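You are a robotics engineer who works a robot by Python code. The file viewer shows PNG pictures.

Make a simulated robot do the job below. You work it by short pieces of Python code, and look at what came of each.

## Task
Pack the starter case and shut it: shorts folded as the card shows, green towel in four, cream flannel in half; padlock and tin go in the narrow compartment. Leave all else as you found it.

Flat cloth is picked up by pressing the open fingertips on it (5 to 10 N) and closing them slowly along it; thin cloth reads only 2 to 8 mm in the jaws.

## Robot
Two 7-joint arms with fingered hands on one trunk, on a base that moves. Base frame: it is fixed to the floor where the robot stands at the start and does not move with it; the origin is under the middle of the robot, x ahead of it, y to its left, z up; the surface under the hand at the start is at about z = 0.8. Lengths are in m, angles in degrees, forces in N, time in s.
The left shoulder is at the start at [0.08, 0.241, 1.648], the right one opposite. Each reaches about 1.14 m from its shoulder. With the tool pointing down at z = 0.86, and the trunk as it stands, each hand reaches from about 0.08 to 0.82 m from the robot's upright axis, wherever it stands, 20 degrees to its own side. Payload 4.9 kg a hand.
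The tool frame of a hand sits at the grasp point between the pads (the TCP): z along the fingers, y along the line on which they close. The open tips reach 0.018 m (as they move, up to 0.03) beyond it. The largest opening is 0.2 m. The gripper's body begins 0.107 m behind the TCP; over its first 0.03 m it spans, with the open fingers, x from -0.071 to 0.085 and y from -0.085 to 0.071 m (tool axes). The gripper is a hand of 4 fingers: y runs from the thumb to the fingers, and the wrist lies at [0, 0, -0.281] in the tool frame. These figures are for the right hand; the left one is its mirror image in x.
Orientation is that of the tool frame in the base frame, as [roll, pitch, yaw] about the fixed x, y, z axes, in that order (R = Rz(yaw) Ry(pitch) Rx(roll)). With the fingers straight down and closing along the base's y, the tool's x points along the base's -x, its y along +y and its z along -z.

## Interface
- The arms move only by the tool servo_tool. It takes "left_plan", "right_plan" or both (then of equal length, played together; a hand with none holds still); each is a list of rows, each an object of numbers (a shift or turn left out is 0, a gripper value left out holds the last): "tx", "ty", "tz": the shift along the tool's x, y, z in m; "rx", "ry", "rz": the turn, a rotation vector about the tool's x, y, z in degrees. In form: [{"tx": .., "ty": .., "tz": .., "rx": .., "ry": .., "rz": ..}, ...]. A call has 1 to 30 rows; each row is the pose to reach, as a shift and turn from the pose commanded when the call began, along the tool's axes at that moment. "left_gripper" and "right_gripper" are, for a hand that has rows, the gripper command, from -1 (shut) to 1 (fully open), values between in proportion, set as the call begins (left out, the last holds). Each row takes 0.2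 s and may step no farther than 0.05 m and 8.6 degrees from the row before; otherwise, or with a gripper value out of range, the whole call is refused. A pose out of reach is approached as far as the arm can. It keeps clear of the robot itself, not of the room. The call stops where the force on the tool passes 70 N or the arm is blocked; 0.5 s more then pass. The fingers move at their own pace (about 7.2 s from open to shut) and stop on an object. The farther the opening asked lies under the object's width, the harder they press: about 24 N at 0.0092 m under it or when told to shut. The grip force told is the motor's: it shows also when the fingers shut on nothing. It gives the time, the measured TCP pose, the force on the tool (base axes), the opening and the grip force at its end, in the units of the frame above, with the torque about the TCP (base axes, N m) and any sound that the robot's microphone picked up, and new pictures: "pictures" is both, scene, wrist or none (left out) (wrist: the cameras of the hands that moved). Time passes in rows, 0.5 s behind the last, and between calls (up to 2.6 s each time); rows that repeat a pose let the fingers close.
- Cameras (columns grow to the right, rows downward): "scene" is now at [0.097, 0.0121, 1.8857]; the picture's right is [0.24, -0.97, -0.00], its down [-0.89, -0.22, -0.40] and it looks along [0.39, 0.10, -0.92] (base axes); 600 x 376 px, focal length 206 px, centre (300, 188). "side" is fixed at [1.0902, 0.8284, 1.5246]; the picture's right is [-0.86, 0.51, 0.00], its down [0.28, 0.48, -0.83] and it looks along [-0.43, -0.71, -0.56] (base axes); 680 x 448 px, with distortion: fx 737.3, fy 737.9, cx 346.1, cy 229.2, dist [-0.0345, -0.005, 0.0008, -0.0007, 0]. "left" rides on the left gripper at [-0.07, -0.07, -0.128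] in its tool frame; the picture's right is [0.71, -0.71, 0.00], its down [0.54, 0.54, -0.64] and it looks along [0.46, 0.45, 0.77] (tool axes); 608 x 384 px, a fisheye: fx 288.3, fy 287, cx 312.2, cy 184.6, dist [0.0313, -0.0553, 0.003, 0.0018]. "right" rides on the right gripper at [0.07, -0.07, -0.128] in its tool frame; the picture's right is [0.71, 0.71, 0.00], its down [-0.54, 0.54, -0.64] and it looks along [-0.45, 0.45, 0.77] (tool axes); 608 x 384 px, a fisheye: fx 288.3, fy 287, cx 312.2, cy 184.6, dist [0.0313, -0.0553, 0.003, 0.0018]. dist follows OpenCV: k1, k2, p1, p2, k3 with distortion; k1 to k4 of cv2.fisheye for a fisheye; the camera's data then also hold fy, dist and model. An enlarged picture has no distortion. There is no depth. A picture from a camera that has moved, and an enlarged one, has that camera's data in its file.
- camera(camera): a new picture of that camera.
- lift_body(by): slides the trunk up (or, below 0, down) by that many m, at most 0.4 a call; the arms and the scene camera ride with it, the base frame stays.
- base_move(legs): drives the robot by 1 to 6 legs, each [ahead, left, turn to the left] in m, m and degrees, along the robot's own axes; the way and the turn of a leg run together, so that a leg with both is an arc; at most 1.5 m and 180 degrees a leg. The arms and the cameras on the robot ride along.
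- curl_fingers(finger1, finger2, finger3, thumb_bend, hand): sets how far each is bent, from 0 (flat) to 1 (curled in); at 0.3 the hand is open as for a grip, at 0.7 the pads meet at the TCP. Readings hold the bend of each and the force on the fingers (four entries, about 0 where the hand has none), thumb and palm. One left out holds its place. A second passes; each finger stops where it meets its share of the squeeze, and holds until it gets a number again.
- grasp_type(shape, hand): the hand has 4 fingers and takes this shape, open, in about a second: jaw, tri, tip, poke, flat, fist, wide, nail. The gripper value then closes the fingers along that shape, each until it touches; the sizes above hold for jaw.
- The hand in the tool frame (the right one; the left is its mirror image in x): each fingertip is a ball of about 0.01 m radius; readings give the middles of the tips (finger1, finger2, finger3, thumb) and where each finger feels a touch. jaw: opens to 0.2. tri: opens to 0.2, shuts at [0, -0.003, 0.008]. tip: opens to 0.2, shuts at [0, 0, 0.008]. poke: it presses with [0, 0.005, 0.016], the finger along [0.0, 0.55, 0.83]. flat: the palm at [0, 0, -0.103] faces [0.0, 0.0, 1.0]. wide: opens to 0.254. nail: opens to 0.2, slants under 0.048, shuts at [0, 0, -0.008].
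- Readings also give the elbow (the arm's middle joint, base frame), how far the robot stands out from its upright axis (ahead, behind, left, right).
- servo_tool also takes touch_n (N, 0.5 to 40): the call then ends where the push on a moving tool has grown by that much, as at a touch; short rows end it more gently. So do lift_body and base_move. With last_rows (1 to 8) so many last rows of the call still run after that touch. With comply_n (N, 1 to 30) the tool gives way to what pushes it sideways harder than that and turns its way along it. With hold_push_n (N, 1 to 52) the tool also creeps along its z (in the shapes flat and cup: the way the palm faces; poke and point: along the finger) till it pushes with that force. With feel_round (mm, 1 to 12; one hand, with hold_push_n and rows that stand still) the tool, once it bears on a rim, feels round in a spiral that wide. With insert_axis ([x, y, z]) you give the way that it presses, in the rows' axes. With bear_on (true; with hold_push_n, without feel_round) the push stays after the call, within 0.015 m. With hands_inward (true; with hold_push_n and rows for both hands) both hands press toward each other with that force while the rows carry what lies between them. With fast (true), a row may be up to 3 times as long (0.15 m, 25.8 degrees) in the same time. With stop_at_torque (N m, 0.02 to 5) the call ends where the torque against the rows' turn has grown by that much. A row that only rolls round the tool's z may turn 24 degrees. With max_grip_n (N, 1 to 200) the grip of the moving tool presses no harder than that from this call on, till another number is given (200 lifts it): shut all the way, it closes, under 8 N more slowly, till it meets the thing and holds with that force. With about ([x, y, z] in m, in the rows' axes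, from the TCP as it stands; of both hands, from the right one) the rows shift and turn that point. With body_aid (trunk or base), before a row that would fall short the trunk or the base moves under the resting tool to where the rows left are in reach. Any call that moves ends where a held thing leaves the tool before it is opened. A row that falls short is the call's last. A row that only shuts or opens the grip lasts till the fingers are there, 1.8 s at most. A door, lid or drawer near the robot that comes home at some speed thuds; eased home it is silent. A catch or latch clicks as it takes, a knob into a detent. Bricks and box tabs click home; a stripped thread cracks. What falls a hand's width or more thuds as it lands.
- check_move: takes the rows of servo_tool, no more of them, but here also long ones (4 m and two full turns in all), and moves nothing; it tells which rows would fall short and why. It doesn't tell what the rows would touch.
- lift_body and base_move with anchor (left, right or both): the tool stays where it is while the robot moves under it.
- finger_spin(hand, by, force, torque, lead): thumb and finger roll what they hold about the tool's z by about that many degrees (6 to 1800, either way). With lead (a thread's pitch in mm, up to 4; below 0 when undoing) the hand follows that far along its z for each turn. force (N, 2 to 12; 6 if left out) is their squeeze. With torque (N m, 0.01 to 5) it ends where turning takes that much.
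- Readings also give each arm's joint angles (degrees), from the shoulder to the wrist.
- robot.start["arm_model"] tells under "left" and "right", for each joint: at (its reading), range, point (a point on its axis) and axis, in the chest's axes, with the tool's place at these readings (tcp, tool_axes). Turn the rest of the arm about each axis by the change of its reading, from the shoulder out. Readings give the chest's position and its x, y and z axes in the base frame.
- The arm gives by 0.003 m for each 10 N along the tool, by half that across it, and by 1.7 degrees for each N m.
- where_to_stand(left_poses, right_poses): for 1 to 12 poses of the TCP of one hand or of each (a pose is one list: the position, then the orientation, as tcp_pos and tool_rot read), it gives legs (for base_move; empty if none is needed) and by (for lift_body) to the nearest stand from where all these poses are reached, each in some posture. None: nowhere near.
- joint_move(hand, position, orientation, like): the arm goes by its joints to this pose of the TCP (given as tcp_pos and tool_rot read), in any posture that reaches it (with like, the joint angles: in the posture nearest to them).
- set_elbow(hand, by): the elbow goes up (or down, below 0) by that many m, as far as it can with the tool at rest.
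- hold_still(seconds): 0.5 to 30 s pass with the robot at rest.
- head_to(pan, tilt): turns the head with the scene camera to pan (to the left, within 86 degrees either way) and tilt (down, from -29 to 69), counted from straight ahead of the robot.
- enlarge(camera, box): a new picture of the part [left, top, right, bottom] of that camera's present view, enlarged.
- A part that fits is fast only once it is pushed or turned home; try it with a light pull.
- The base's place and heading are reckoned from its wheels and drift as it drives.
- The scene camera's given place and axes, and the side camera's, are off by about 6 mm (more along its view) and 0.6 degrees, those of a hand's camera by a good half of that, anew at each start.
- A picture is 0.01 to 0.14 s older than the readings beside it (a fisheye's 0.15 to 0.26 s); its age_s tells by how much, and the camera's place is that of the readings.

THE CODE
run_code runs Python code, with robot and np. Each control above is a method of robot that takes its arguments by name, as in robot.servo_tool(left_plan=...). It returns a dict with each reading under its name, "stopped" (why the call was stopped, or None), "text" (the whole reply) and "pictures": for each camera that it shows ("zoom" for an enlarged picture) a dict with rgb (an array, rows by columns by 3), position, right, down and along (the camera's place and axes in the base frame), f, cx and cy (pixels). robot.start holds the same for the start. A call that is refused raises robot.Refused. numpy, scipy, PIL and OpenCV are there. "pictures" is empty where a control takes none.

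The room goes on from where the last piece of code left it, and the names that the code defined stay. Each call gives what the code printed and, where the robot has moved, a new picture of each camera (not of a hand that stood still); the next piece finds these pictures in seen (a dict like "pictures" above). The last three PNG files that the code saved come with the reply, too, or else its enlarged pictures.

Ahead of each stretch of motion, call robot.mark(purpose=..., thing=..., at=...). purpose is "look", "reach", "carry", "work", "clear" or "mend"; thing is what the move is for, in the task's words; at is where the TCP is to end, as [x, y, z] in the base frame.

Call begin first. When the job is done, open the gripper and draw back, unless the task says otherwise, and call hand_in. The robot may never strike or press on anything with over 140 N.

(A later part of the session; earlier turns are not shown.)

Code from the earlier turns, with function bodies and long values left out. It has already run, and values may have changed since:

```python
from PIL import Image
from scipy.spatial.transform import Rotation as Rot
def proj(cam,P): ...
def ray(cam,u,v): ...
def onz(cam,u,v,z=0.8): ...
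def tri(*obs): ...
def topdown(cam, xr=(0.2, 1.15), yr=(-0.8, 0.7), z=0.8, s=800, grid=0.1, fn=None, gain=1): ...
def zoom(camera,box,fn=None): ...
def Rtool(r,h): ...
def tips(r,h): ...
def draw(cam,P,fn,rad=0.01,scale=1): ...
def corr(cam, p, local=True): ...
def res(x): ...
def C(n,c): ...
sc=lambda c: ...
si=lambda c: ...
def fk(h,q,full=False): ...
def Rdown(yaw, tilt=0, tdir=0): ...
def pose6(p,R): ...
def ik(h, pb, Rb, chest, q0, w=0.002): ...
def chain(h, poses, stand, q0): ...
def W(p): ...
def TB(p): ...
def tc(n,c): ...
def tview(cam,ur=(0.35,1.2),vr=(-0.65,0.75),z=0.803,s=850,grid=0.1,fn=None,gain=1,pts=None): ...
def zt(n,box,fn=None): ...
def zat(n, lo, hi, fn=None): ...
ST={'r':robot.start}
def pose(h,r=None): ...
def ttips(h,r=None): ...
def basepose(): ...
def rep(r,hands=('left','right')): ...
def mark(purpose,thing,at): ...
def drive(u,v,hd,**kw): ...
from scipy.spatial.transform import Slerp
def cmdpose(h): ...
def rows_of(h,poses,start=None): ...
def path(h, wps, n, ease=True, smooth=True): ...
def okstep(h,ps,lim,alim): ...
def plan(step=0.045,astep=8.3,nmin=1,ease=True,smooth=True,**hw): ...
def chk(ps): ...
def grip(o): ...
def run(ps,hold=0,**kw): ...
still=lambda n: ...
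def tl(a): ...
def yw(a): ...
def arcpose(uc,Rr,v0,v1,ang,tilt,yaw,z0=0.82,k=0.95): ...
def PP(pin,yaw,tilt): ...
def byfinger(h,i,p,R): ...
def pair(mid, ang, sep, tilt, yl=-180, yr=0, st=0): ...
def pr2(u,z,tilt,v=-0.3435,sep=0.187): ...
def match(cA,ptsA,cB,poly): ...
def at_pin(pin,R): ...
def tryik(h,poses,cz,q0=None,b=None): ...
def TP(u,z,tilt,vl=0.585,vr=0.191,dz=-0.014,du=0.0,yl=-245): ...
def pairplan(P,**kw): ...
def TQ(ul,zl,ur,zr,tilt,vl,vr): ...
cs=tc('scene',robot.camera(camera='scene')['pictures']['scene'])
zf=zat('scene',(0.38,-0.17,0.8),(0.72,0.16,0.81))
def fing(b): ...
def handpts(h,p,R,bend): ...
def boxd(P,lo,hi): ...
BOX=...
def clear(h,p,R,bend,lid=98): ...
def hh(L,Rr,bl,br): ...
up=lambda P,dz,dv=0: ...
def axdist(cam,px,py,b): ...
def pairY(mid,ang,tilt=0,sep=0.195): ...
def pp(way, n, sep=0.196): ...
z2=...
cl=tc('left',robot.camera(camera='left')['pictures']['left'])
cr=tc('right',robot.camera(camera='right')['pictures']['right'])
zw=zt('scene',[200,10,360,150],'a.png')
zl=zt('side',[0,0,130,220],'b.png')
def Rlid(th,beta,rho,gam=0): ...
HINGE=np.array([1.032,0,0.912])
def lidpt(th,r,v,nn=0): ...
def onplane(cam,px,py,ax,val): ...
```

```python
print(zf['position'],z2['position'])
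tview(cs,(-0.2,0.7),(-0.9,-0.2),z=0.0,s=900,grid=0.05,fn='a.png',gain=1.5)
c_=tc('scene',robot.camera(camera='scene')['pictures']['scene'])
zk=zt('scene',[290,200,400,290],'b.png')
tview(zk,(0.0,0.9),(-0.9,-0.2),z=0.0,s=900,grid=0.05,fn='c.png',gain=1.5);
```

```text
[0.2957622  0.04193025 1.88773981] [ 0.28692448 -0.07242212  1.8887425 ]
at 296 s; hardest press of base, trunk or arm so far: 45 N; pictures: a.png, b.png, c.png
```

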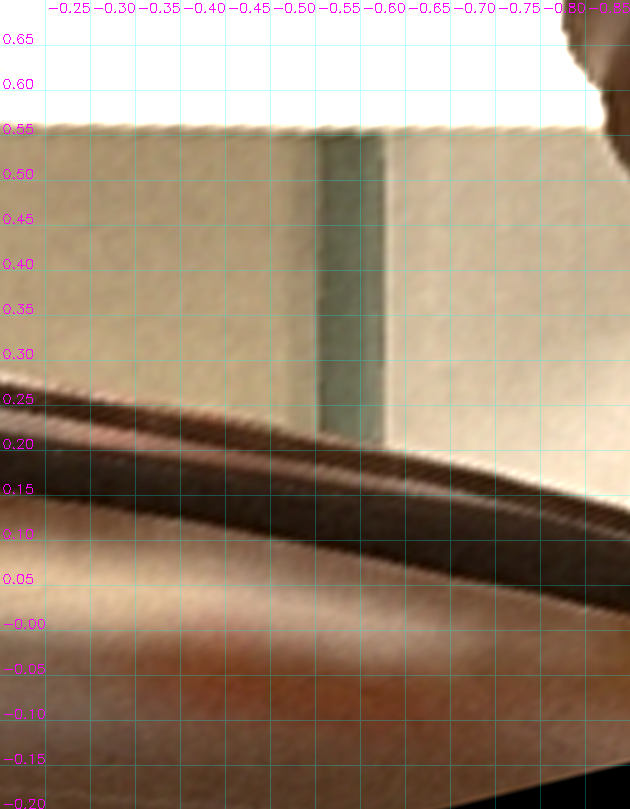

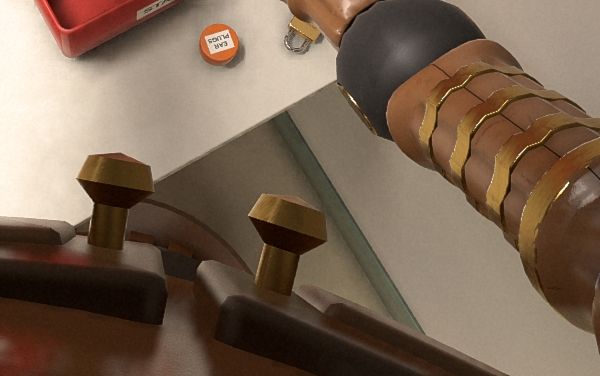

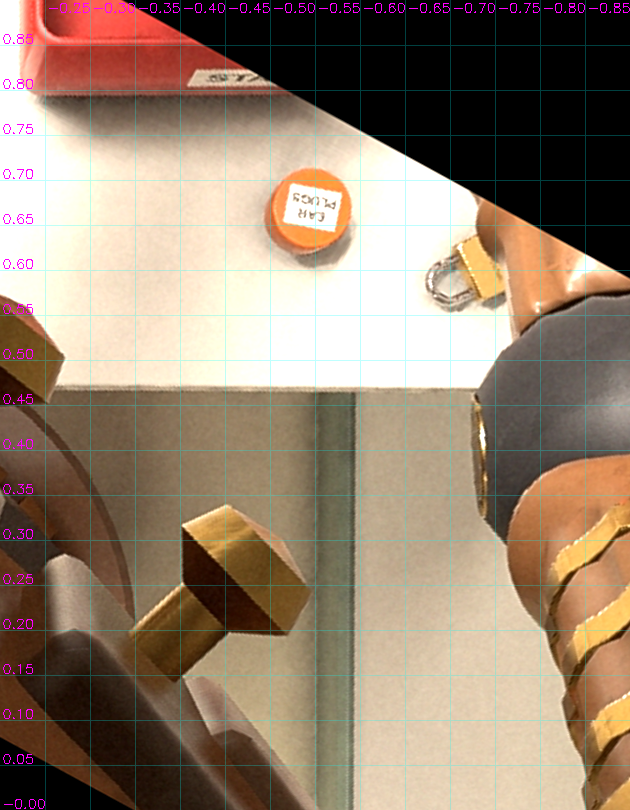

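```python
BOX['rwall']=((-1,-0.8,0),(1.2,-0.565,2.5))
mark('clear','cream flannel',(0.815,-0.31,0.985))
ps=pp([((0.823,-0.308,0.892),-180,-12,0.4),((0.815,-0.312,0.985),-180,-4,1.0)],9)
c=chk(ps)
if 'every row is in reach' in c['text']:
    r=run(ps)
    r=rep(robot.curl_fingers(finger1=0.0,finger2=0.58,finger3=0.56,thumb_bend=0.58,hand='right'),('right',))
    r=rep(robot.curl_fingers(finger1=0.61,finger2=0.61,finger3=0.61,thumb_bend=0.61,hand='left'),('left',))
    z1=zat('side',(0.62,-0.5,0.8),(1.06,-0.14,0.92),'a.png')
    cl=tc('left',robot.camera(camera='left')['pictures']['left']);cr=tc('right',robot.camera(camera='right')['pictures']['right'])
    Image.fromarray(np.hstack([tview(c_,(0.65,1.03),(-0.5,-0.13),z=0.835,s=1600,grid=0.05,gain=1.0) for c_ in (cl,cr)])).save('b.png')
```

```text
9 rows: every row is in reach
left fingertips at the last pose, as now bent (base frame): [[0.696, -0.486, 0.982], [0.774, -0.577, 0.975], [0.83, -0.577, 0.976], [0.804, -0.533, 0.979]]
right fingertips at the last pose, as now bent (base frame): [[0.706, -0.551, 0.978], [0.588, -0.526, 0.975], [0.532, -0.461, 0.978], [0.613, -0.478, 0.979]]
t 297.8 stopped None base [ 2.04e-01 -1.50e-02 -4.24e+01] chest z 1.652
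  left [ 0.9126 -0.3117  0.9856] z [ 0.01  0.07 -1.  ] y [-0.32 -0.95 -0.07] F [ 1.4 -1.2 -1.3] open 0.1027 grip 0.1 ff [0.1, 0.0, 0.0, 0.0, 0.0, 0.1] q [-14, 28, 23, 69, -14, -97, -74] elb [ 0.57 -0.08  1.27]
  right [ 0.717  -0.3124  0.9851] z [-0.    0.07 -1.  ] y [-0.19 -0.98 -0.07] F [ 0.5 -0.3  0.1] open 0.1032 grip 0.1 ff [0.0, 0.0, 0.1, 0.0, 0.0, 0.0] q [-8, 26, -40, 76, 20, -96, 106] elb [ 0.3  -0.35  1.26]
  > left joints allow a turn about the tool's z of: [110.0, -140.0]
  > right joints allow a turn about the tool's z of: [70.0, -310.0]
  > hardest press of base, trunk or arm so far: 45 N
  > stops so far: 1
t 298.9 stopped None base [ 2.04e-01 -1.50e-02 -4.24e+01] chest z 1.652
  right [ 0.7169 -0.3126  0.9857] z [-0.    0.07 -1.  ] y [-0.19 -0.98 -0.07] F [ 0.3 -0.4  0.2] open 0.1315 grip 0.1 ff [0.0, 0.2, 0.0, 0.0, 0.1, 0.0] q [-8, 26, -40, 76, 20, -96, 106] elb [ 0.3  -0.35  1.26]
  > hardest press of base, trunk or arm so far: 45 N
  > stops so far: 1
t 300.2 stopped None base [ 2.04e-01 -1.50e-02 -4.24e+01] chest z 1.652
  left [ 0.913  -0.312   0.9854] z [ 0.    0.07 -1.  ] y [-0.32 -0.95 -0.07] F [ 1.3 -1.2 -0.6] open 0.0617 grip 0.0 ff [0.1, 0.0, 0.0, 0.1, 0.0, 0.1] q [-14, 28, 23, 69, -14, -97, -74] elb [ 0.57 -0.08  1.27]
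  > hardest press of base, trunk or arm so far: 45 N
  > stops so far: 1
at 300 s; hardest press of base, trunk or arm so far: 45 N; pictures: scene, right, left, side, a.png, b.png
```

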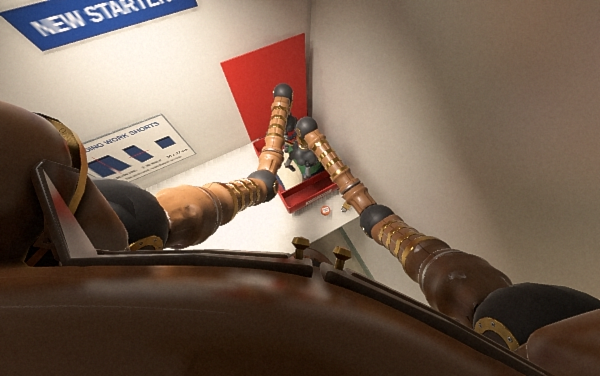

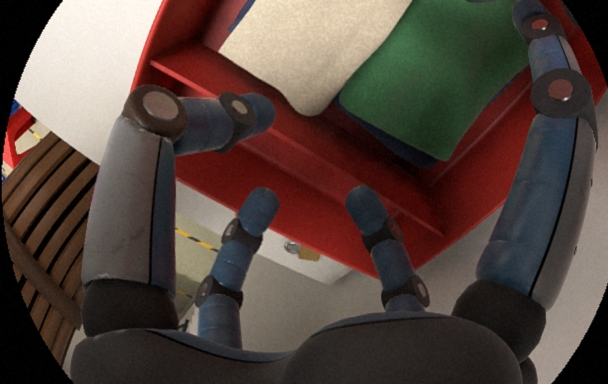

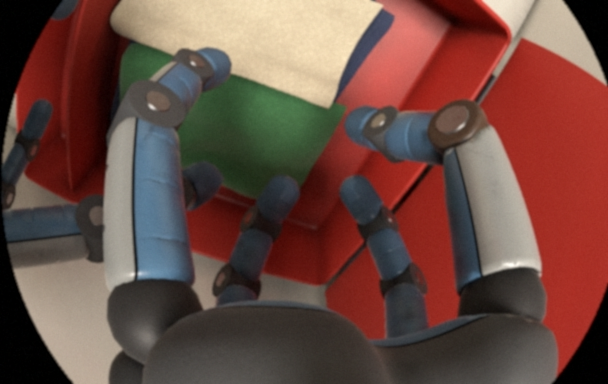

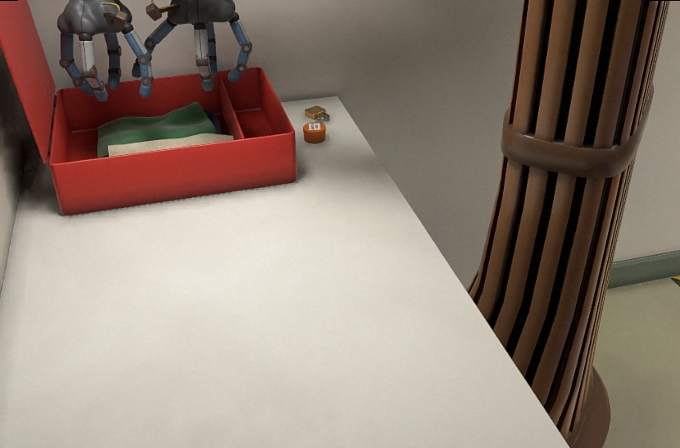

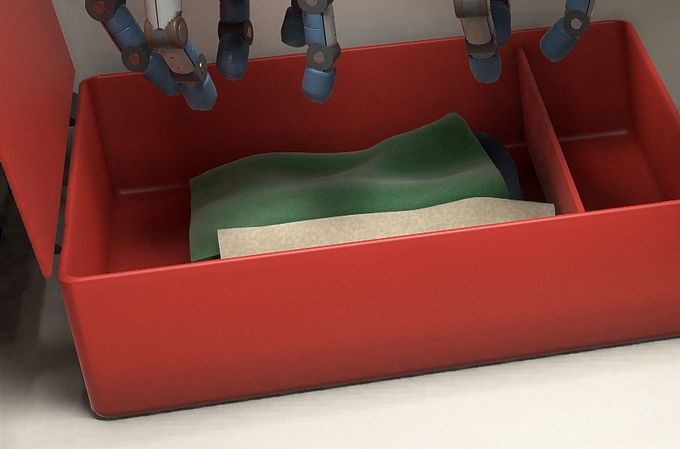

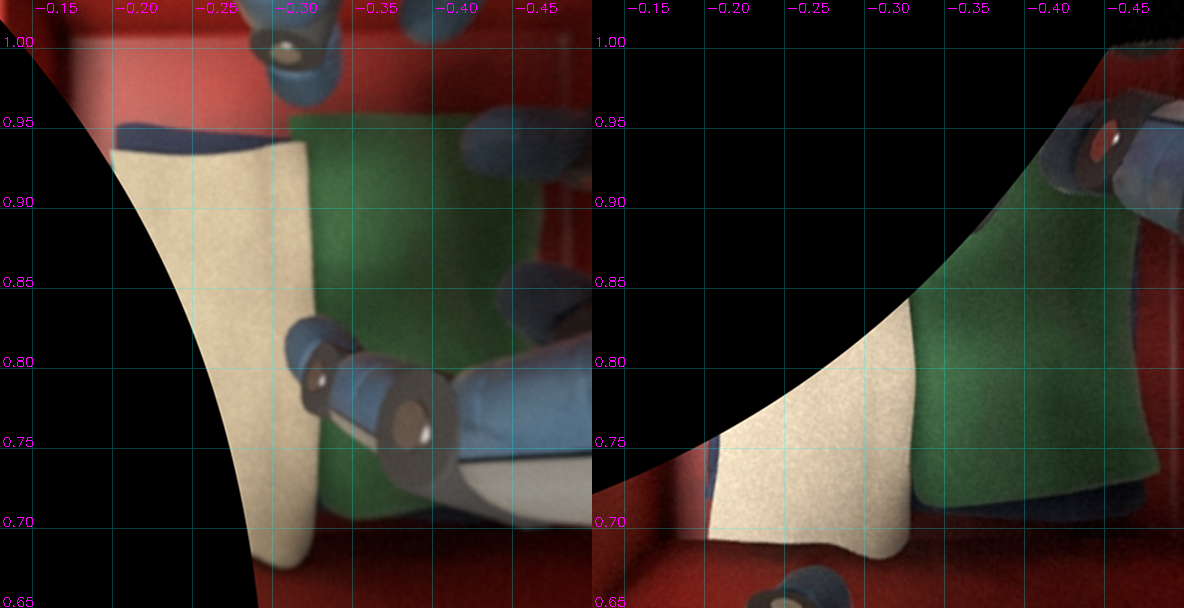

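```python
print(ST['r']['left_bend'],ST['r']['right_bend'])
BL=[.61]*4;BR=[0,.58,.56,.58]
ps=plan(left=[((0.905,-0.26,1.02),Rdown(-195,8,-40),0.22),((0.94,-0.12,1.13),Rlid(98,40,45,48),0.6),((1.03,-0.075,1.225),Rlid(98,40,45,10),1.0)],
        right=[((0.64,-0.335,0.99),Rdown(-178,2,90),0.22),((0.525,-0.38,0.975),Rdown(-112),0.6),((0.478,-0.44,0.925),Rdown(-70),0.85),((0.476,-0.455,0.875),Rdown(-62),1.0)],nmin=22)
print(len(ps['left']),[hh(a,b,BL,BR) for a,b in zip(ps['left'],ps['right'])])
for h,B in (('left',BL),('right',BR)):
    print([min(clear(h,*p,B).items(),key=lambda x:x[1]) for p in ps[h]][::2])
    tryik(h,ps[h][3::4]+[ps[h][-1]],1.652)
c=chk(ps)
```

```text
[0.45, 0.61, 0.61, 0.61] [0.1, 0.57, 0.56, 0.56]
42 [0.022, 0.025, 0.029, 0.034, 0.04, 0.046, 0.053, 0.061, 0.07, 0.08, 0.089, 0.091, 0.097, 0.106, 0.12, 0.138, 0.159, 0.184, 0.211, 0.24, 0.266, 0.281, 0.297, 0.315, 0.335, 0.353, 0.37, 0.386, 0.403, 0.419, 0.434, 0.447, 0.459, 0.468, 0.477, 0.485, 0.492, 0.499, 0.505, 0.511, 0.516, 0.52]
[('lid', 0.049), ('lid', 0.053), ('lid', 0.056), ('lid', 0.06), ('lid', 0.063), ('lid', 0.065), ('lid', 0.062), ('lid', 0.062), ('lid', 0.066), ('lid', 0.085), ('lid', 0.072), ('lid', 0.072), ('lid', 0.081), ('lid', 0.081), ('lid', 0.08), ('lid', 0.079), ('lid', 0.079), ('wall', 0.073), ('wall', 0.065), ('wall', 0.058), ('wall', 0.051)]
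1.652 left [ 0.91 -0.3   0.99] [-15.  24.  24.  75. -12. -96. -73.] 0.0 0.0 [ 0.56 -0.06  1.26]
1.652 left [ 0.91 -0.28  1.01] [-15.  20.  25.  83.  -9. -97. -73.] 0.0 0.0 [ 0.54 -0.04  1.25]
1.652 left [ 0.91 -0.25  1.03] [-16.  15.  28.  92.  -4. -97. -68.] 0.0 0.0 [ 0.52 -0.01  1.23]
1.652 left [ 0.91 -0.21  1.06] [-15.  11.  35. 100.   7. -99. -46.] 0.0 0.0 [0.51 0.02 1.22]
1.652 left [ 0.92 -0.16  1.09] [-14.   6.  42. 109.  18. -97. -19.] 0.0 0.0 [0.49 0.06 1.21]
1.652 left [ 0.94 -0.12  1.13] [-13.   1.  44. 116.  25. -90.  11.] 0.0 0.0 [0.47 0.1  1.21]
1.652 left [ 0.96 -0.1   1.16] [-11.  -3.  46. 118.  35. -82.  12.] 0.0 0.0 [0.45 0.13 1.2 ]
1.652 left [ 0.98 -0.09  1.18] [ -8.  -4.  47. 117.  44. -74.   7.] 0.0 0.0 [0.44 0.14 1.2 ]
1.652 left [ 1.   -0.08  1.2 ] [ -7.  -4.  49. 115.  52. -68.   1.] 0.0 0.0 [0.44 0.14 1.2 ]
1.652 left [ 1.02 -0.08  1.22] [ -6.  -3.  50. 112.  59. -64.  -5.] 0.0 0.0 [0.45 0.13 1.2 ]
1.652 left [ 1.03 -0.08  1.23] [ -5.  -2.  50. 110.  62. -62.  -7.] 0.0 0.0 [0.45 0.13 1.2 ]
[('div', 0.066), ('div', 0.065), ('div', 0.065), ('div', 0.067), ('front', 0.066), ('front', 0.063), ('front', 0.063), ('front', 0.063), ('front', 0.061), ('front', 0.057), ('front', 0.054), ('front', 0.052), ('front', 0.051), ('front', 0.05), ('front', 0.05), ('rwall', 0.045), ('rwall', 0.036), ('rwall', 0.032), ('rwall', 0.028), ('rwall', 0.026), ('rwall', 0.024)]
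1.652 right [ 0.69 -0.32  0.99] [ -5.  23. -41.  80.  18. -97. 101.] 0.0 0.0 [ 0.27 -0.34  1.25]
1.652 right [ 0.66 -0.33  0.99] [  -1.   19.  -42.   86.   16. -100.   94.] 0.0 0.0 [ 0.25 -0.34  1.24]
1.652 right [ 0.63 -0.34  0.99] [   4.   14.  -44.   91.   12. -102.   82.] 0.0 0.0 [ 0.21 -0.32  1.23]
1.652 right [ 0.6  -0.35  0.99] [  10.    9.  -45.   96.    8. -103.   59.] 0.0 0.0 [ 0.18 -0.3   1.22]
1.652 right [ 0.56 -0.36  0.98] [  14.    4.  -44.  101.    3. -104.   33.] 0.0 0.0 [ 0.15 -0.28  1.21]
1.652 right [ 0.53 -0.38  0.98] [  17.   -1.  -41.  104.   -1. -103.    6.] 0.0 0.0 [ 0.13 -0.25  1.2 ]
1.652 right [ 0.5  -0.4   0.96] [  18.   -4.  -37.  104.   -2. -101.  -19.] 0.0 0.0 [ 0.12 -0.23  1.2 ]
1.652 right [ 0.48 -0.43  0.94] [ 19.  -5. -32. 102.  -3. -98. -42.] 0.0 0.0 [ 0.11 -0.23  1.2 ]
1.652 right [ 0.48 -0.45  0.91] [ 19.  -5. -31.  98.  -2. -94. -53.] 0.0 0.0 [ 0.12 -0.23  1.2 ]
1.652 right [ 0.48 -0.45  0.89] [ 19.  -4. -30.  94.  -2. -91. -58.] 0.0 0.0 [ 0.12 -0.24  1.2 ]
1.652 right [ 0.48 -0.46  0.88] [ 19.  -4. -30.  92.  -2. -89. -59.] 0.0 0.0 [ 0.12 -0.24  1.2 ]
42 rows: every row is in reach
left fingertips at the last pose, as now bent (base frame): [[0.941, -0.397, 1.272], [0.997, -0.357, 1.241], [0.988, -0.348, 1.198], [0.947, -0.366, 1.203]]
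right fingertips at the last pose, as now bent (base frame): [[0.303, -0.432, 0.885], [0.373, -0.559, 0.867], [0.341, -0.612, 0.867], [0.29, -0.577, 0.867]]
at 300 s; hardest press of base, trunk or arm so far: 45 N; pictures: scene, side
```

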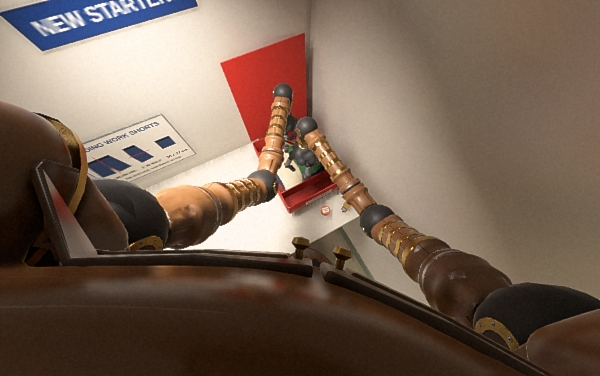

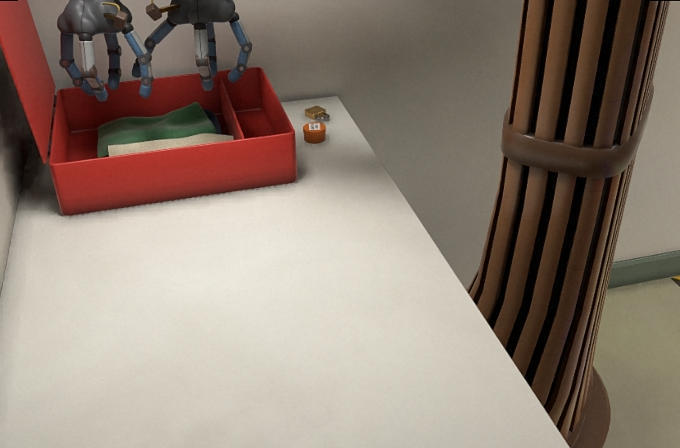

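```python
R0=cmdpose('left')[1];R1=Rlid(98,40,45,10);sl=Slerp([0,1],Rot.from_matrix([R0,R1]));print(np.degrees(Rot.from_matrix(R0.T@R1).magnitude()))
ps=plan(left=[((0.905,-0.255,1.025),sl(0.12).as_matrix(),0.22),((0.94,-0.12,1.135),sl(0.58).as_matrix(),0.6),((1.03,-0.075,1.225),R1,1.0)],
        right=[((0.64,-0.335,0.99),Rdown(-174,2,90),0.22),((0.525,-0.38,0.975),Rdown(-116),0.6),((0.478,-0.44,0.925),Rdown(-74),0.85),((0.476,-0.455,0.875),Rdown(-62),1.0)],nmin=22)
m=min(hh(a,b,BL,BR) for a,b in zip(ps['left'],ps['right']));mc=[min(min(clear(h,*p,B).values()) for p in ps[h]) for h,B in (('left',BL),('right',BR))];print(m,mc)
c=chk(ps)
if 'every row is in reach' in c['text'] and m>0.015 and min(mc)>0.018:
    mark('reach','padlock',(0.476,-0.455,0.875))
    r=run(ps,hold=1);print(r['left_bend'],r['right_bend'],ttips('right').round(3))
    z2=zat('scene',(0.66,-0.55,0.8),(1.04,-0.14,0.91),'b.png')
    zp=zat('right',(0.435,-0.5,0.8),(0.52,-0.41,0.82),'a.png')
    tview(zp,(0.42,0.54),(-0.52,-0.39),z=0.814,s=5000,grid=0.01,fn='c.png');
```

```text
127.47054620347757
0.025 [0.047, 0.024]
25 rows: every row is in reach
left fingertips at the last pose, as now bent (base frame): [[0.941, -0.397, 1.272], [0.997, -0.357, 1.241], [0.988, -0.348, 1.198], [0.947, -0.366, 1.203]]
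right fingertips at the last pose, as now bent (base frame): [[0.303, -0.432, 0.885], [0.373, -0.559, 0.867], [0.341, -0.612, 0.867], [0.29, -0.577, 0.867]]
t 306.2 stopped None base [ 2.04e-01 -1.50e-02 -4.24e+01] chest z 1.6518
  left [ 1.0294 -0.0734  1.2234] z [ 0.6  -0.75 -0.26] y [0.71 0.37 0.6 ] F [ 2.4 -1.   2.5] open 0.0307 grip 0.1 ff [0.0, 0.0, 0.0, 0.0, 0.0, 0.1] q [-9, -3, 54, 110, 63, -62, -7] elb [0.45 0.13 1.2 ]
  right [ 0.4756 -0.4539  0.875 ] z [-0.  0. -1.] y [ 0.88  0.47 -0.  ] F [ 0.4 -1.2  0.3] open 0.1315 grip 0.1 ff [0.0, 0.1, 0.0, 0.0, 0.0, 0.0] q [23, -4, -34, 93, -2, -89, -60] elb [ 0.12 -0.24  1.2 ]
  > left joints allow a turn about the tool's z of: [160.0, -180.0]
  > right joints allow a turn about the tool's z of: [230.0, -110.0]
  > hardest press of base, trunk or arm so far: 45 N
  > stops so far: 1
[0.61, 0.61, 0.61, 0.61] [0.1, 0.57, 0.56, 0.56] [[ 0.411 -0.331  0.884]
 [ 0.513 -0.434  0.867]
 [ 0.497 -0.494  0.867]
 [ 0.438 -0.474  0.867]]
at 306 s; hardest press of base, trunk or arm so far: 45 N; pictures: scene, right, left, side, b.png, a.png, c.png
```

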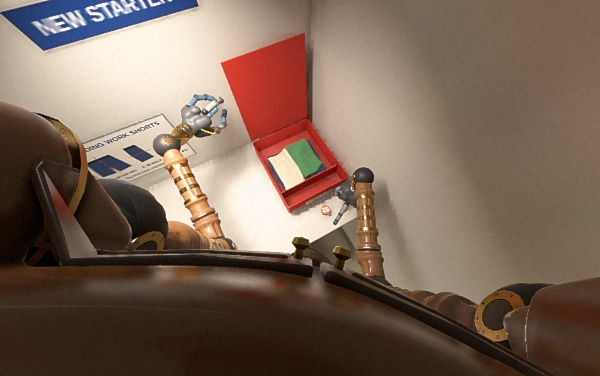

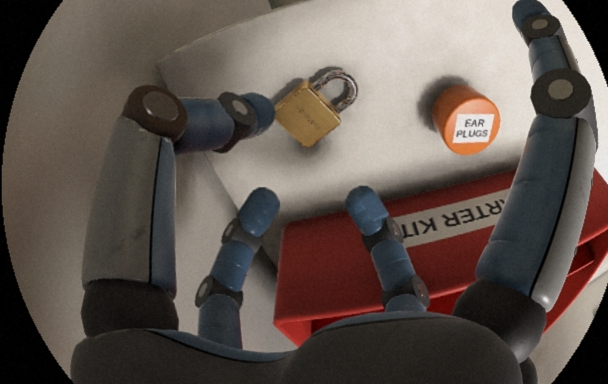

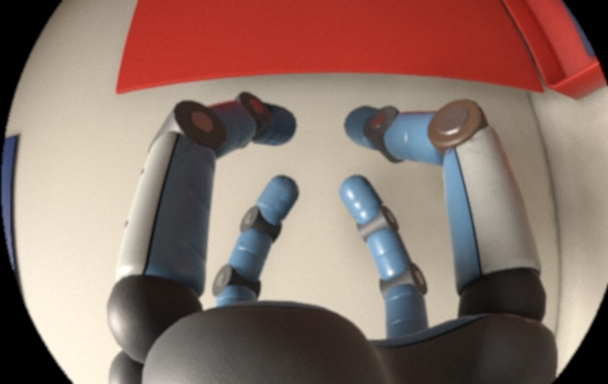

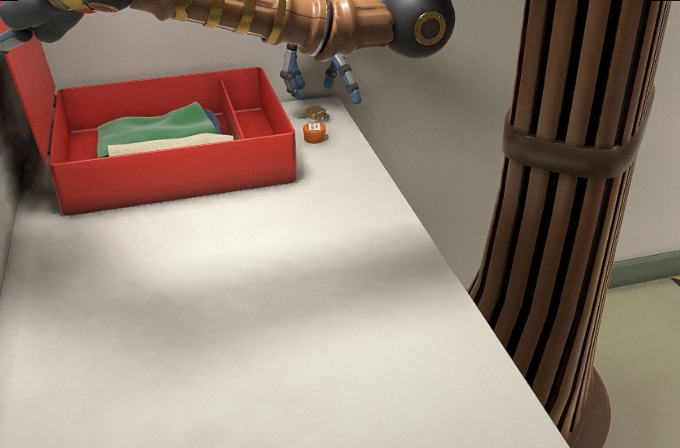

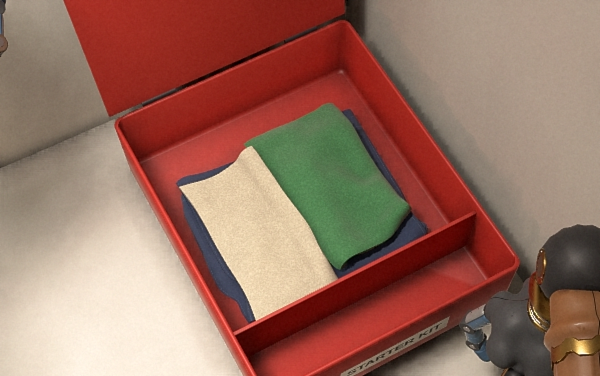

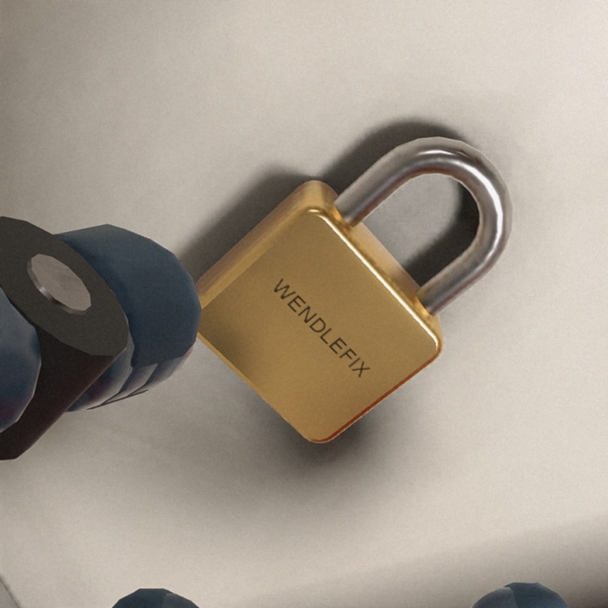

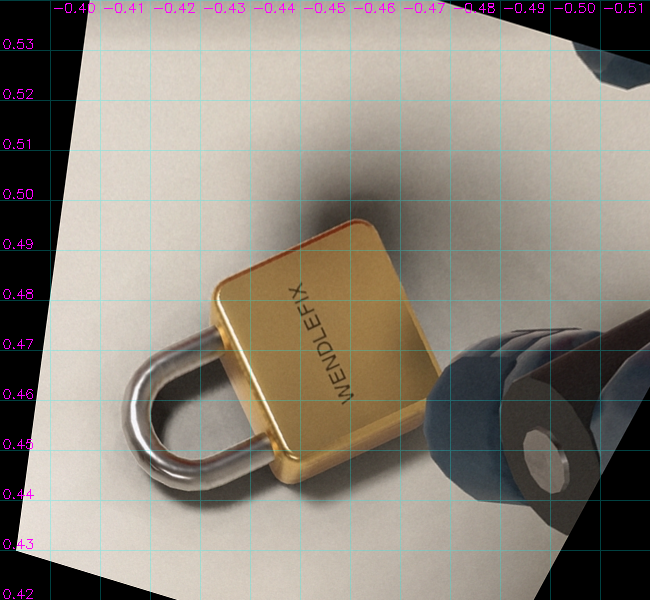

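```python
mark('reach','padlock',(0.4708,-0.4528,0.819))
ps=plan(right=[((0.471,-0.453,0.845),Rdown(-66.3),0.5),((0.4708,-0.4528,0.8192),Rdown(-66.3),1.0)],nmin=7)
r=run(ps,hold=1);print(ttips('right').round(4))
if not r['stopped'] and abs(r['right_contact_force'][2])<6:
    r=rep(robot.curl_fingers(finger2=0.8,thumb_bend=0.8,hand='right'),('right',));print(r['right_bend'],ttips('right').round(4))
    zp=zat('right',(0.43,-0.5,0.8),(0.52,-0.40,0.83),'a.png')
```

```text
t 308.2 stopped None base [ 2.04e-01 -1.50e-02 -4.24e+01] chest z 1.6518
  right [ 0.4701 -0.4533  0.8195] z [-0. -0. -1.] y [ 0.91  0.4  -0.  ] F [-0.3 -0.5  0.9] open 0.1315 grip 0.1 ff [0.0, 0.7, 0.0, 0.0, 0.0, 0.1] q [23, -3, -33, 84, -2, -81, -55] elb [ 0.12 -0.24  1.2 ]
  > right joints allow a turn about the tool's z of: [230.0, -110.0]
  > hardest press of base, trunk or arm so far: 45 N
  > stops so far: 1
[[ 0.4142 -0.3264  0.8282]
 [ 0.5086 -0.4363  0.8111]
 [ 0.4883 -0.4945  0.8115]
 [ 0.4307 -0.4707  0.8115]]
t 309.5 stopped None base [ 2.04e-01 -1.50e-02 -4.24e+01] chest z 1.6519
  right [ 0.4694 -0.4539  0.8213] z [-0. -0. -1.] y [ 0.91  0.4  -0.01] F [-2.7 -1.2  6.8] open 0.1267 grip 9.6 ff [0.0, 7.7, 0.0, 0.1, 12.1, 0.0] q [23, -3, -33, 84, -2, -82, -55] elb [ 0.12 -0.24  1.2 ]
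  > hardest press of base, trunk or arm so far: 45 N
  > stops so far: 1
[0.1, 0.6, 0.56, 0.67] [[ 0.4136 -0.327   0.83  ]
 [ 0.501  -0.4404  0.8108]
 [ 0.4876 -0.4951  0.8133]
 [ 0.4499 -0.4621  0.8111]]
at 309 s; hardest press of base, trunk or arm so far: 45 N; pictures: scene, right, side, a.png
```

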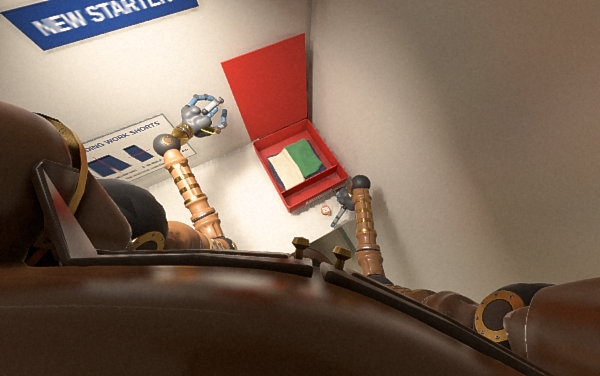

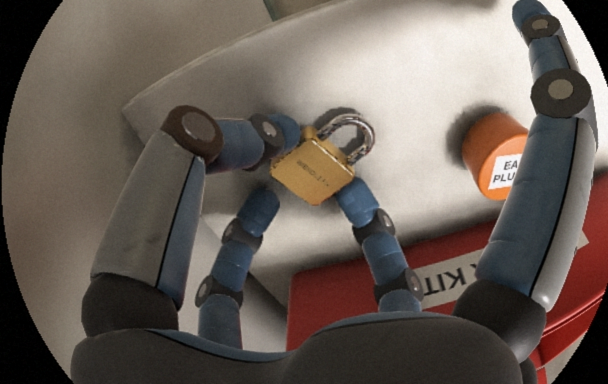

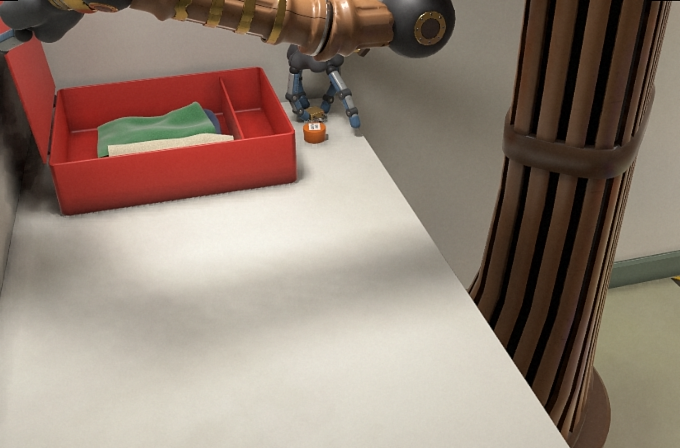

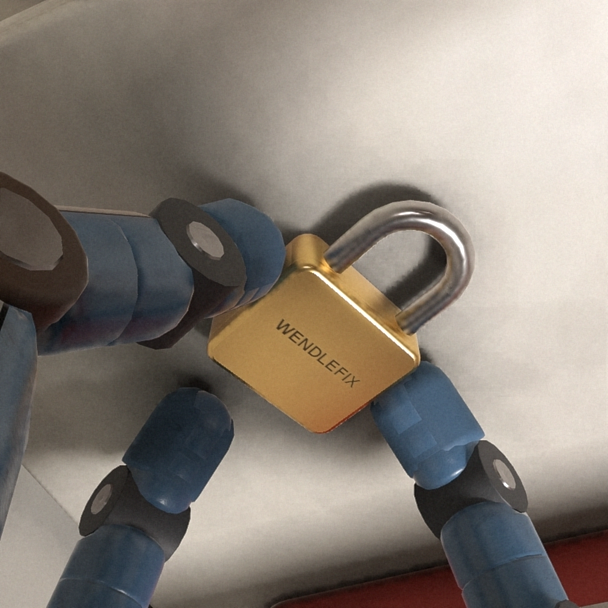

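```python
mark('carry','padlock',(0.64,-0.28,0.826))
ps=plan(right=[((0.4708,-0.4528,0.845),Rdown(-66.3))],nmin=4)
r=run(ps,hold=1);print(r['right_bend'],r['right_fingertips'])
zp=zat('right',(0.43,-0.5,0.82),(0.52,-0.40,0.86),'a.png')
zq=zat('side',(0.42,-0.51,0.8),(0.53,-0.40,0.87),'b.png')
tview(zp,(0.42,0.54),(-0.52,-0.39),z=0.84,s=5000,grid=0.01,fn='c.png',pts=ttips('right'));
```

```text
t 311.0 stopped None base [ 2.04e-01 -1.50e-02 -4.24e+01] chest z 1.6518
  right [ 0.4716 -0.4521  0.8429] z [ 0.  0. -1.] y [0.91 0.4  0.  ] F [-0.7 -0.9 -2.9] open 0.1272 grip 6.8 ff [0.0, 6.8, 0.0, 0.0, 6.8, 0.0] q [23, -4, -33, 88, -2, -84, -56] elb [ 0.12 -0.24  1.2 ]
  > right joints allow a turn about the tool's z of: [230.0, -110.0]
  > hardest press of base, trunk or arm so far: 45 N
  > stops so far: 1
[0.1, 0.6, 0.56, 0.67] [[0.1386, 0.0001, -0.0087], [-0.0005, 0.033, 0.0094], [-0.0451, 0.0001, 0.008], [0.0, -0.0221, 0.0115]]
at 311 s; hardest press of base, trunk or arm so far: 45 N; pictures: scene, right, side, a.png, b.png, c.png
```

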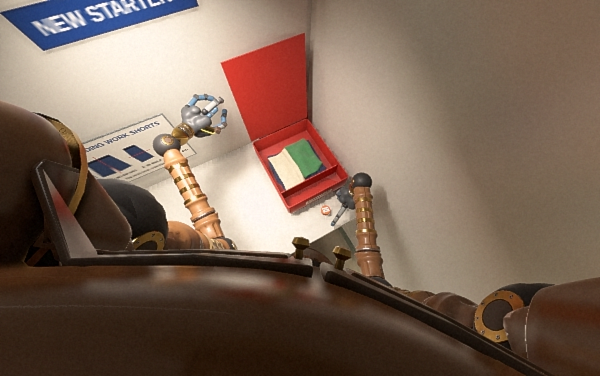

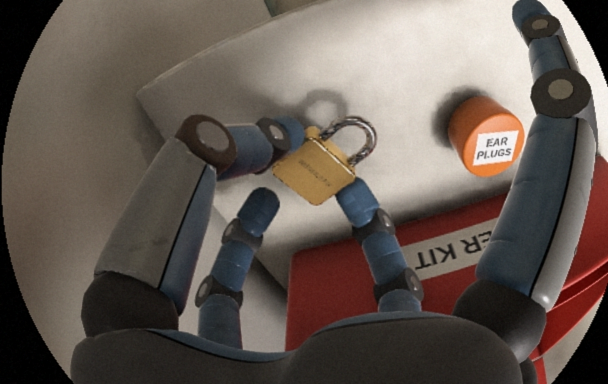

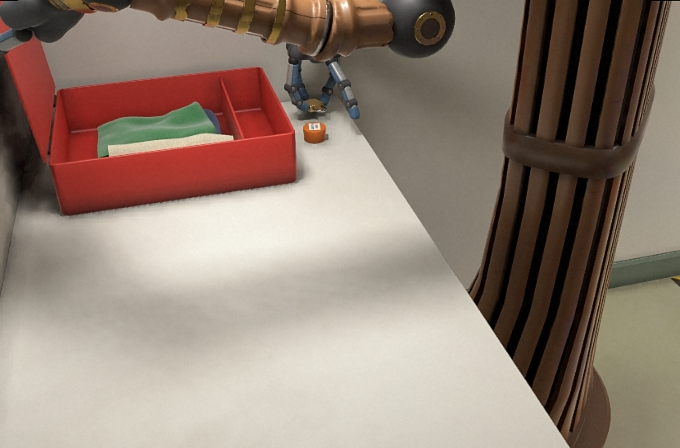

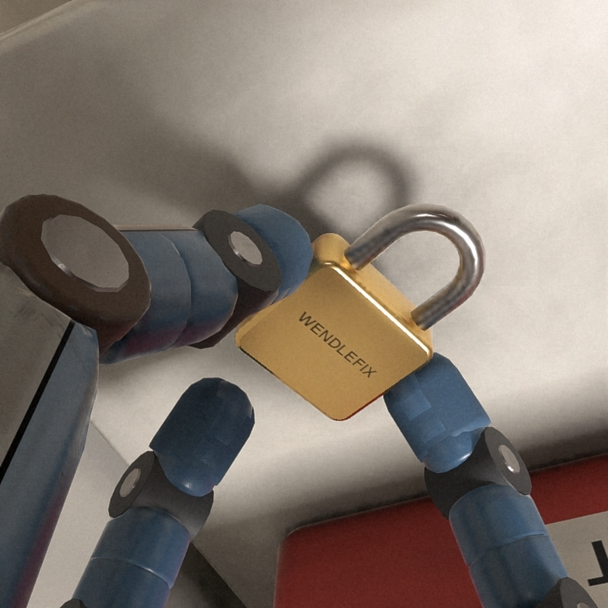

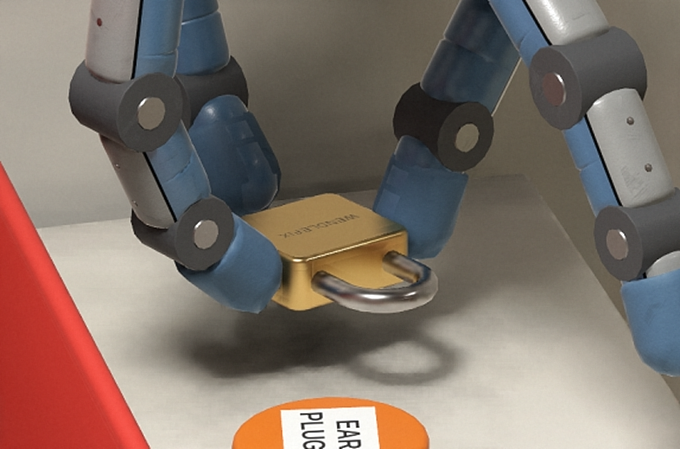

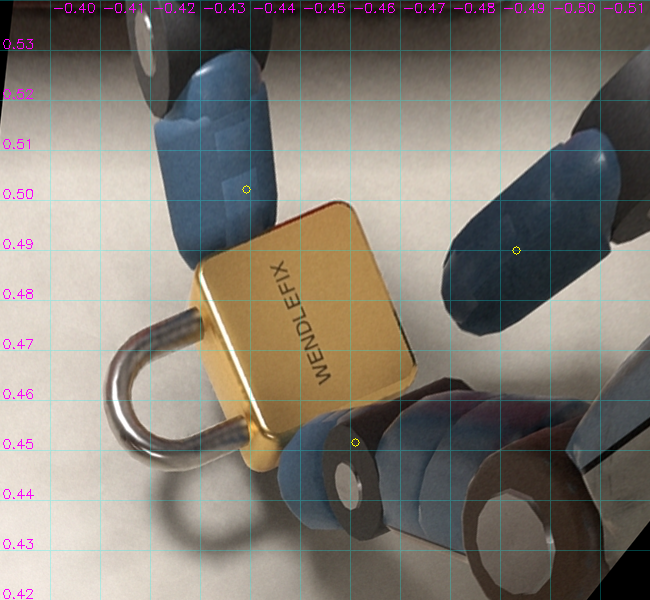

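```python
ps=plan(right=[((0.475,-0.44,0.91),Rdown(-62),0.25),((0.545,-0.36,0.962),Rdown(-35,3,0),0.6),((0.636,-0.278,0.955),Rdown(0,6,0),1.0)],nmin=16)
print([min(clear('right',*p,[0.1,.6,.56,.67]).items(),key=lambda x:x[1]) for p in ps['right']][::2]);c=chk(ps)
if 'every row is in reach' in c['text']:
    r=run(ps)
    if not r['stopped']:
        r=rep(robot.curl_fingers(finger3=0.0,hand='right'),('right',));print(r['right_bend'],r['right_fingertips'])
        cr=tc('right',robot.camera(camera='right')['pictures']['right'])
        Image.fromarray(np.hstack([tview(cr,(0.54,0.76),(-0.38,-0.15),z=z_,s=2500,grid=0.02,gain=1.3,pts=ttips('right')) for z_ in (0.908,0.805)])).save('a.png')
        zq=zat('side',(0.56,-0.42,0.8),(0.8,-0.16,1.0),'b.png')
```

```text
[('front', 0.025), ('rwall', 0.031), ('rwall', 0.043), ('front', 0.047), ('front', 0.037), ('front', 0.036), ('front', 0.034), ('div', 0.041)]
16 rows: every row is in reach
right fingertips at the last pose, as now bent (base frame): [[0.401, -0.405, 0.95], [0.545, -0.412, 0.946], [0.579, -0.457, 0.952], [0.53, -0.465, 0.944]]
t 314.6 stopped None base [ 2.04e-01 -1.50e-02 -4.24e+01] chest z 1.6524
  right [ 0.6372 -0.279   0.9555] z [ 0.1   0.   -0.99] y [0. 1. 0.] F [ 0.4 -1.3 -1.7] open 0.1272 grip 7.7 ff [0.0, 6.9, 0.0, 0.0, 6.9, 0.0] q [8, 10, -54, 92, 8, -92, -86] elb [ 0.19 -0.3   1.22]
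  > right joints allow a turn about the tool's z of: [260.0, -160.0]
  > hardest press of base, trunk or arm so far: 45 N
  > stops so far: 1
t 315.8 stopped None base [ 2.04e-01 -1.50e-02 -4.24e+01] chest z 1.6524
  right [ 0.637  -0.2791  0.9557] z [ 0.1   0.   -0.99] y [0. 1. 0.] F [ 0.3 -1.4 -1.8] open 0.1272 grip 6.8 ff [0.0, 6.8, 0.0, 0.1, 6.9, 0.0] q [8, 10, -54, 93, 8, -92, -86] elb [ 0.19 -0.3   1.22]
  > hardest press of base, trunk or arm so far: 45 N
  > stops so far: 1
[0.1, 0.61, 0.37, 0.67] [[0.1386, 0.0001, -0.0087], [-0.0005, 0.033, 0.0094], [-0.0908, 0.0, 0.0101], [0.0, -0.0221, 0.0115]]
at 316 s; hardest press of base, trunk or arm so far: 45 N; pictures: scene, right, side, a.png, b.png
```

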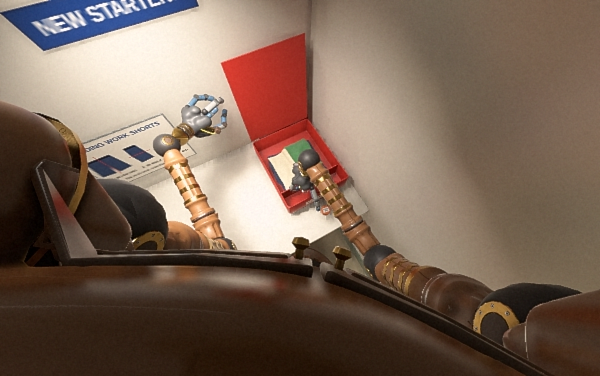

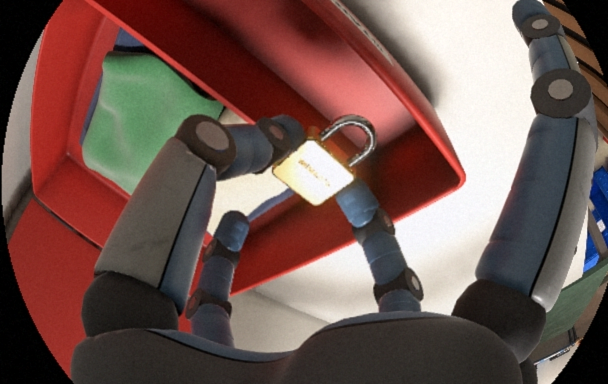

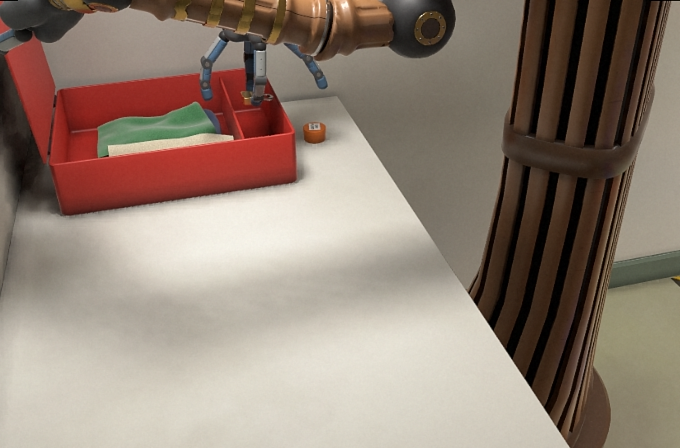

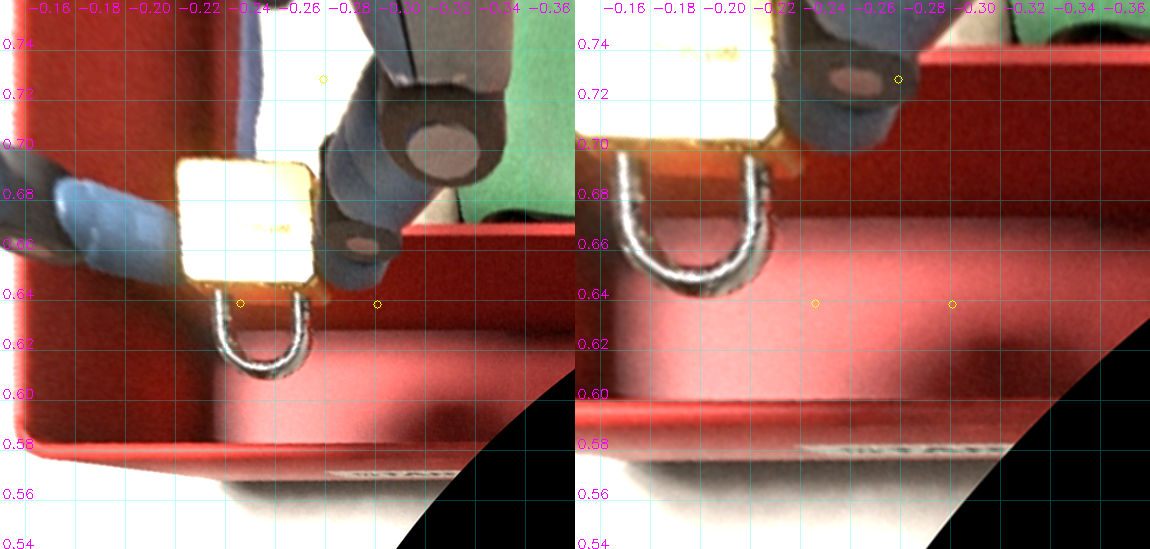

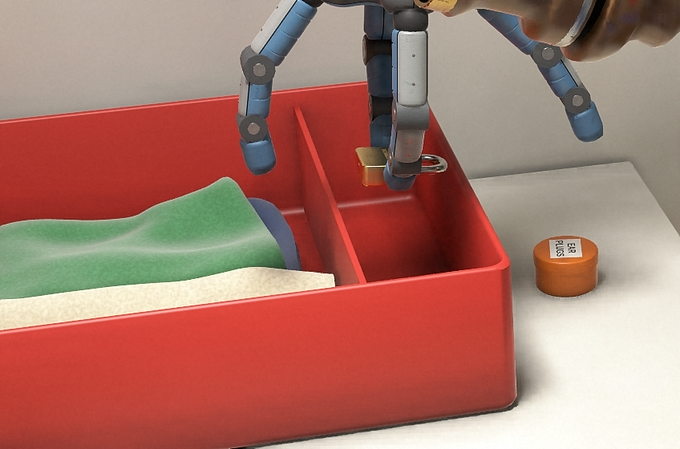

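```python
R=Rdown(0,7.5,0)
print(clear('right',(0.637,-0.278,0.826),R,[0.1,.6,.1,.67]))
ps=plan(right=[((0.6375,-0.278,0.836),R)],nmin=13)
r=run(ps,hold=1);print(r['right_bend'],ttips('right').round(4))
zq=zat('side',(0.48,-0.42,0.8),(0.8,-0.16,1.0),'b.png')
```

```text
{'left': 0.024, 'right': 0.156, 'front': 0.011, 'back': 0.242, 'div': 0.017, 'rwall': 0.197, 'lid': 0.257, 'wall': 0.336, 'table': 0.003}
t 318.8 stopped None base [ 2.04e-01 -1.50e-02 -4.24e+01] chest z 1.6524
  right [ 0.6379 -0.2785  0.8359] z [ 0.13  0.   -0.99] y [0. 1. 0.] F [-1.1 -0.5 -1.6] open 0.1272 grip 6.5 ff [0.0, 6.7, 0.1, 0.0, 6.9, 0.1] q [5, 10, -54, 75, 8, -74, -85] elb [ 0.2  -0.3   1.22]
  > right joints allow a turn about the tool's z of: [260.0, -150.0]
  > hardest press of base, trunk or arm so far: 45 N
  > stops so far: 1
[0.1, 0.61, 0.35, 0.67] [[ 0.4993 -0.2779  0.8262]
 [ 0.6397 -0.2455  0.8267]
 [ 0.7368 -0.2781  0.8414]
 [ 0.6393 -0.3006  0.8245]]
at 319 s; hardest press of base, trunk or arm so far: 45 N; pictures: scene, right, side, b.png
```

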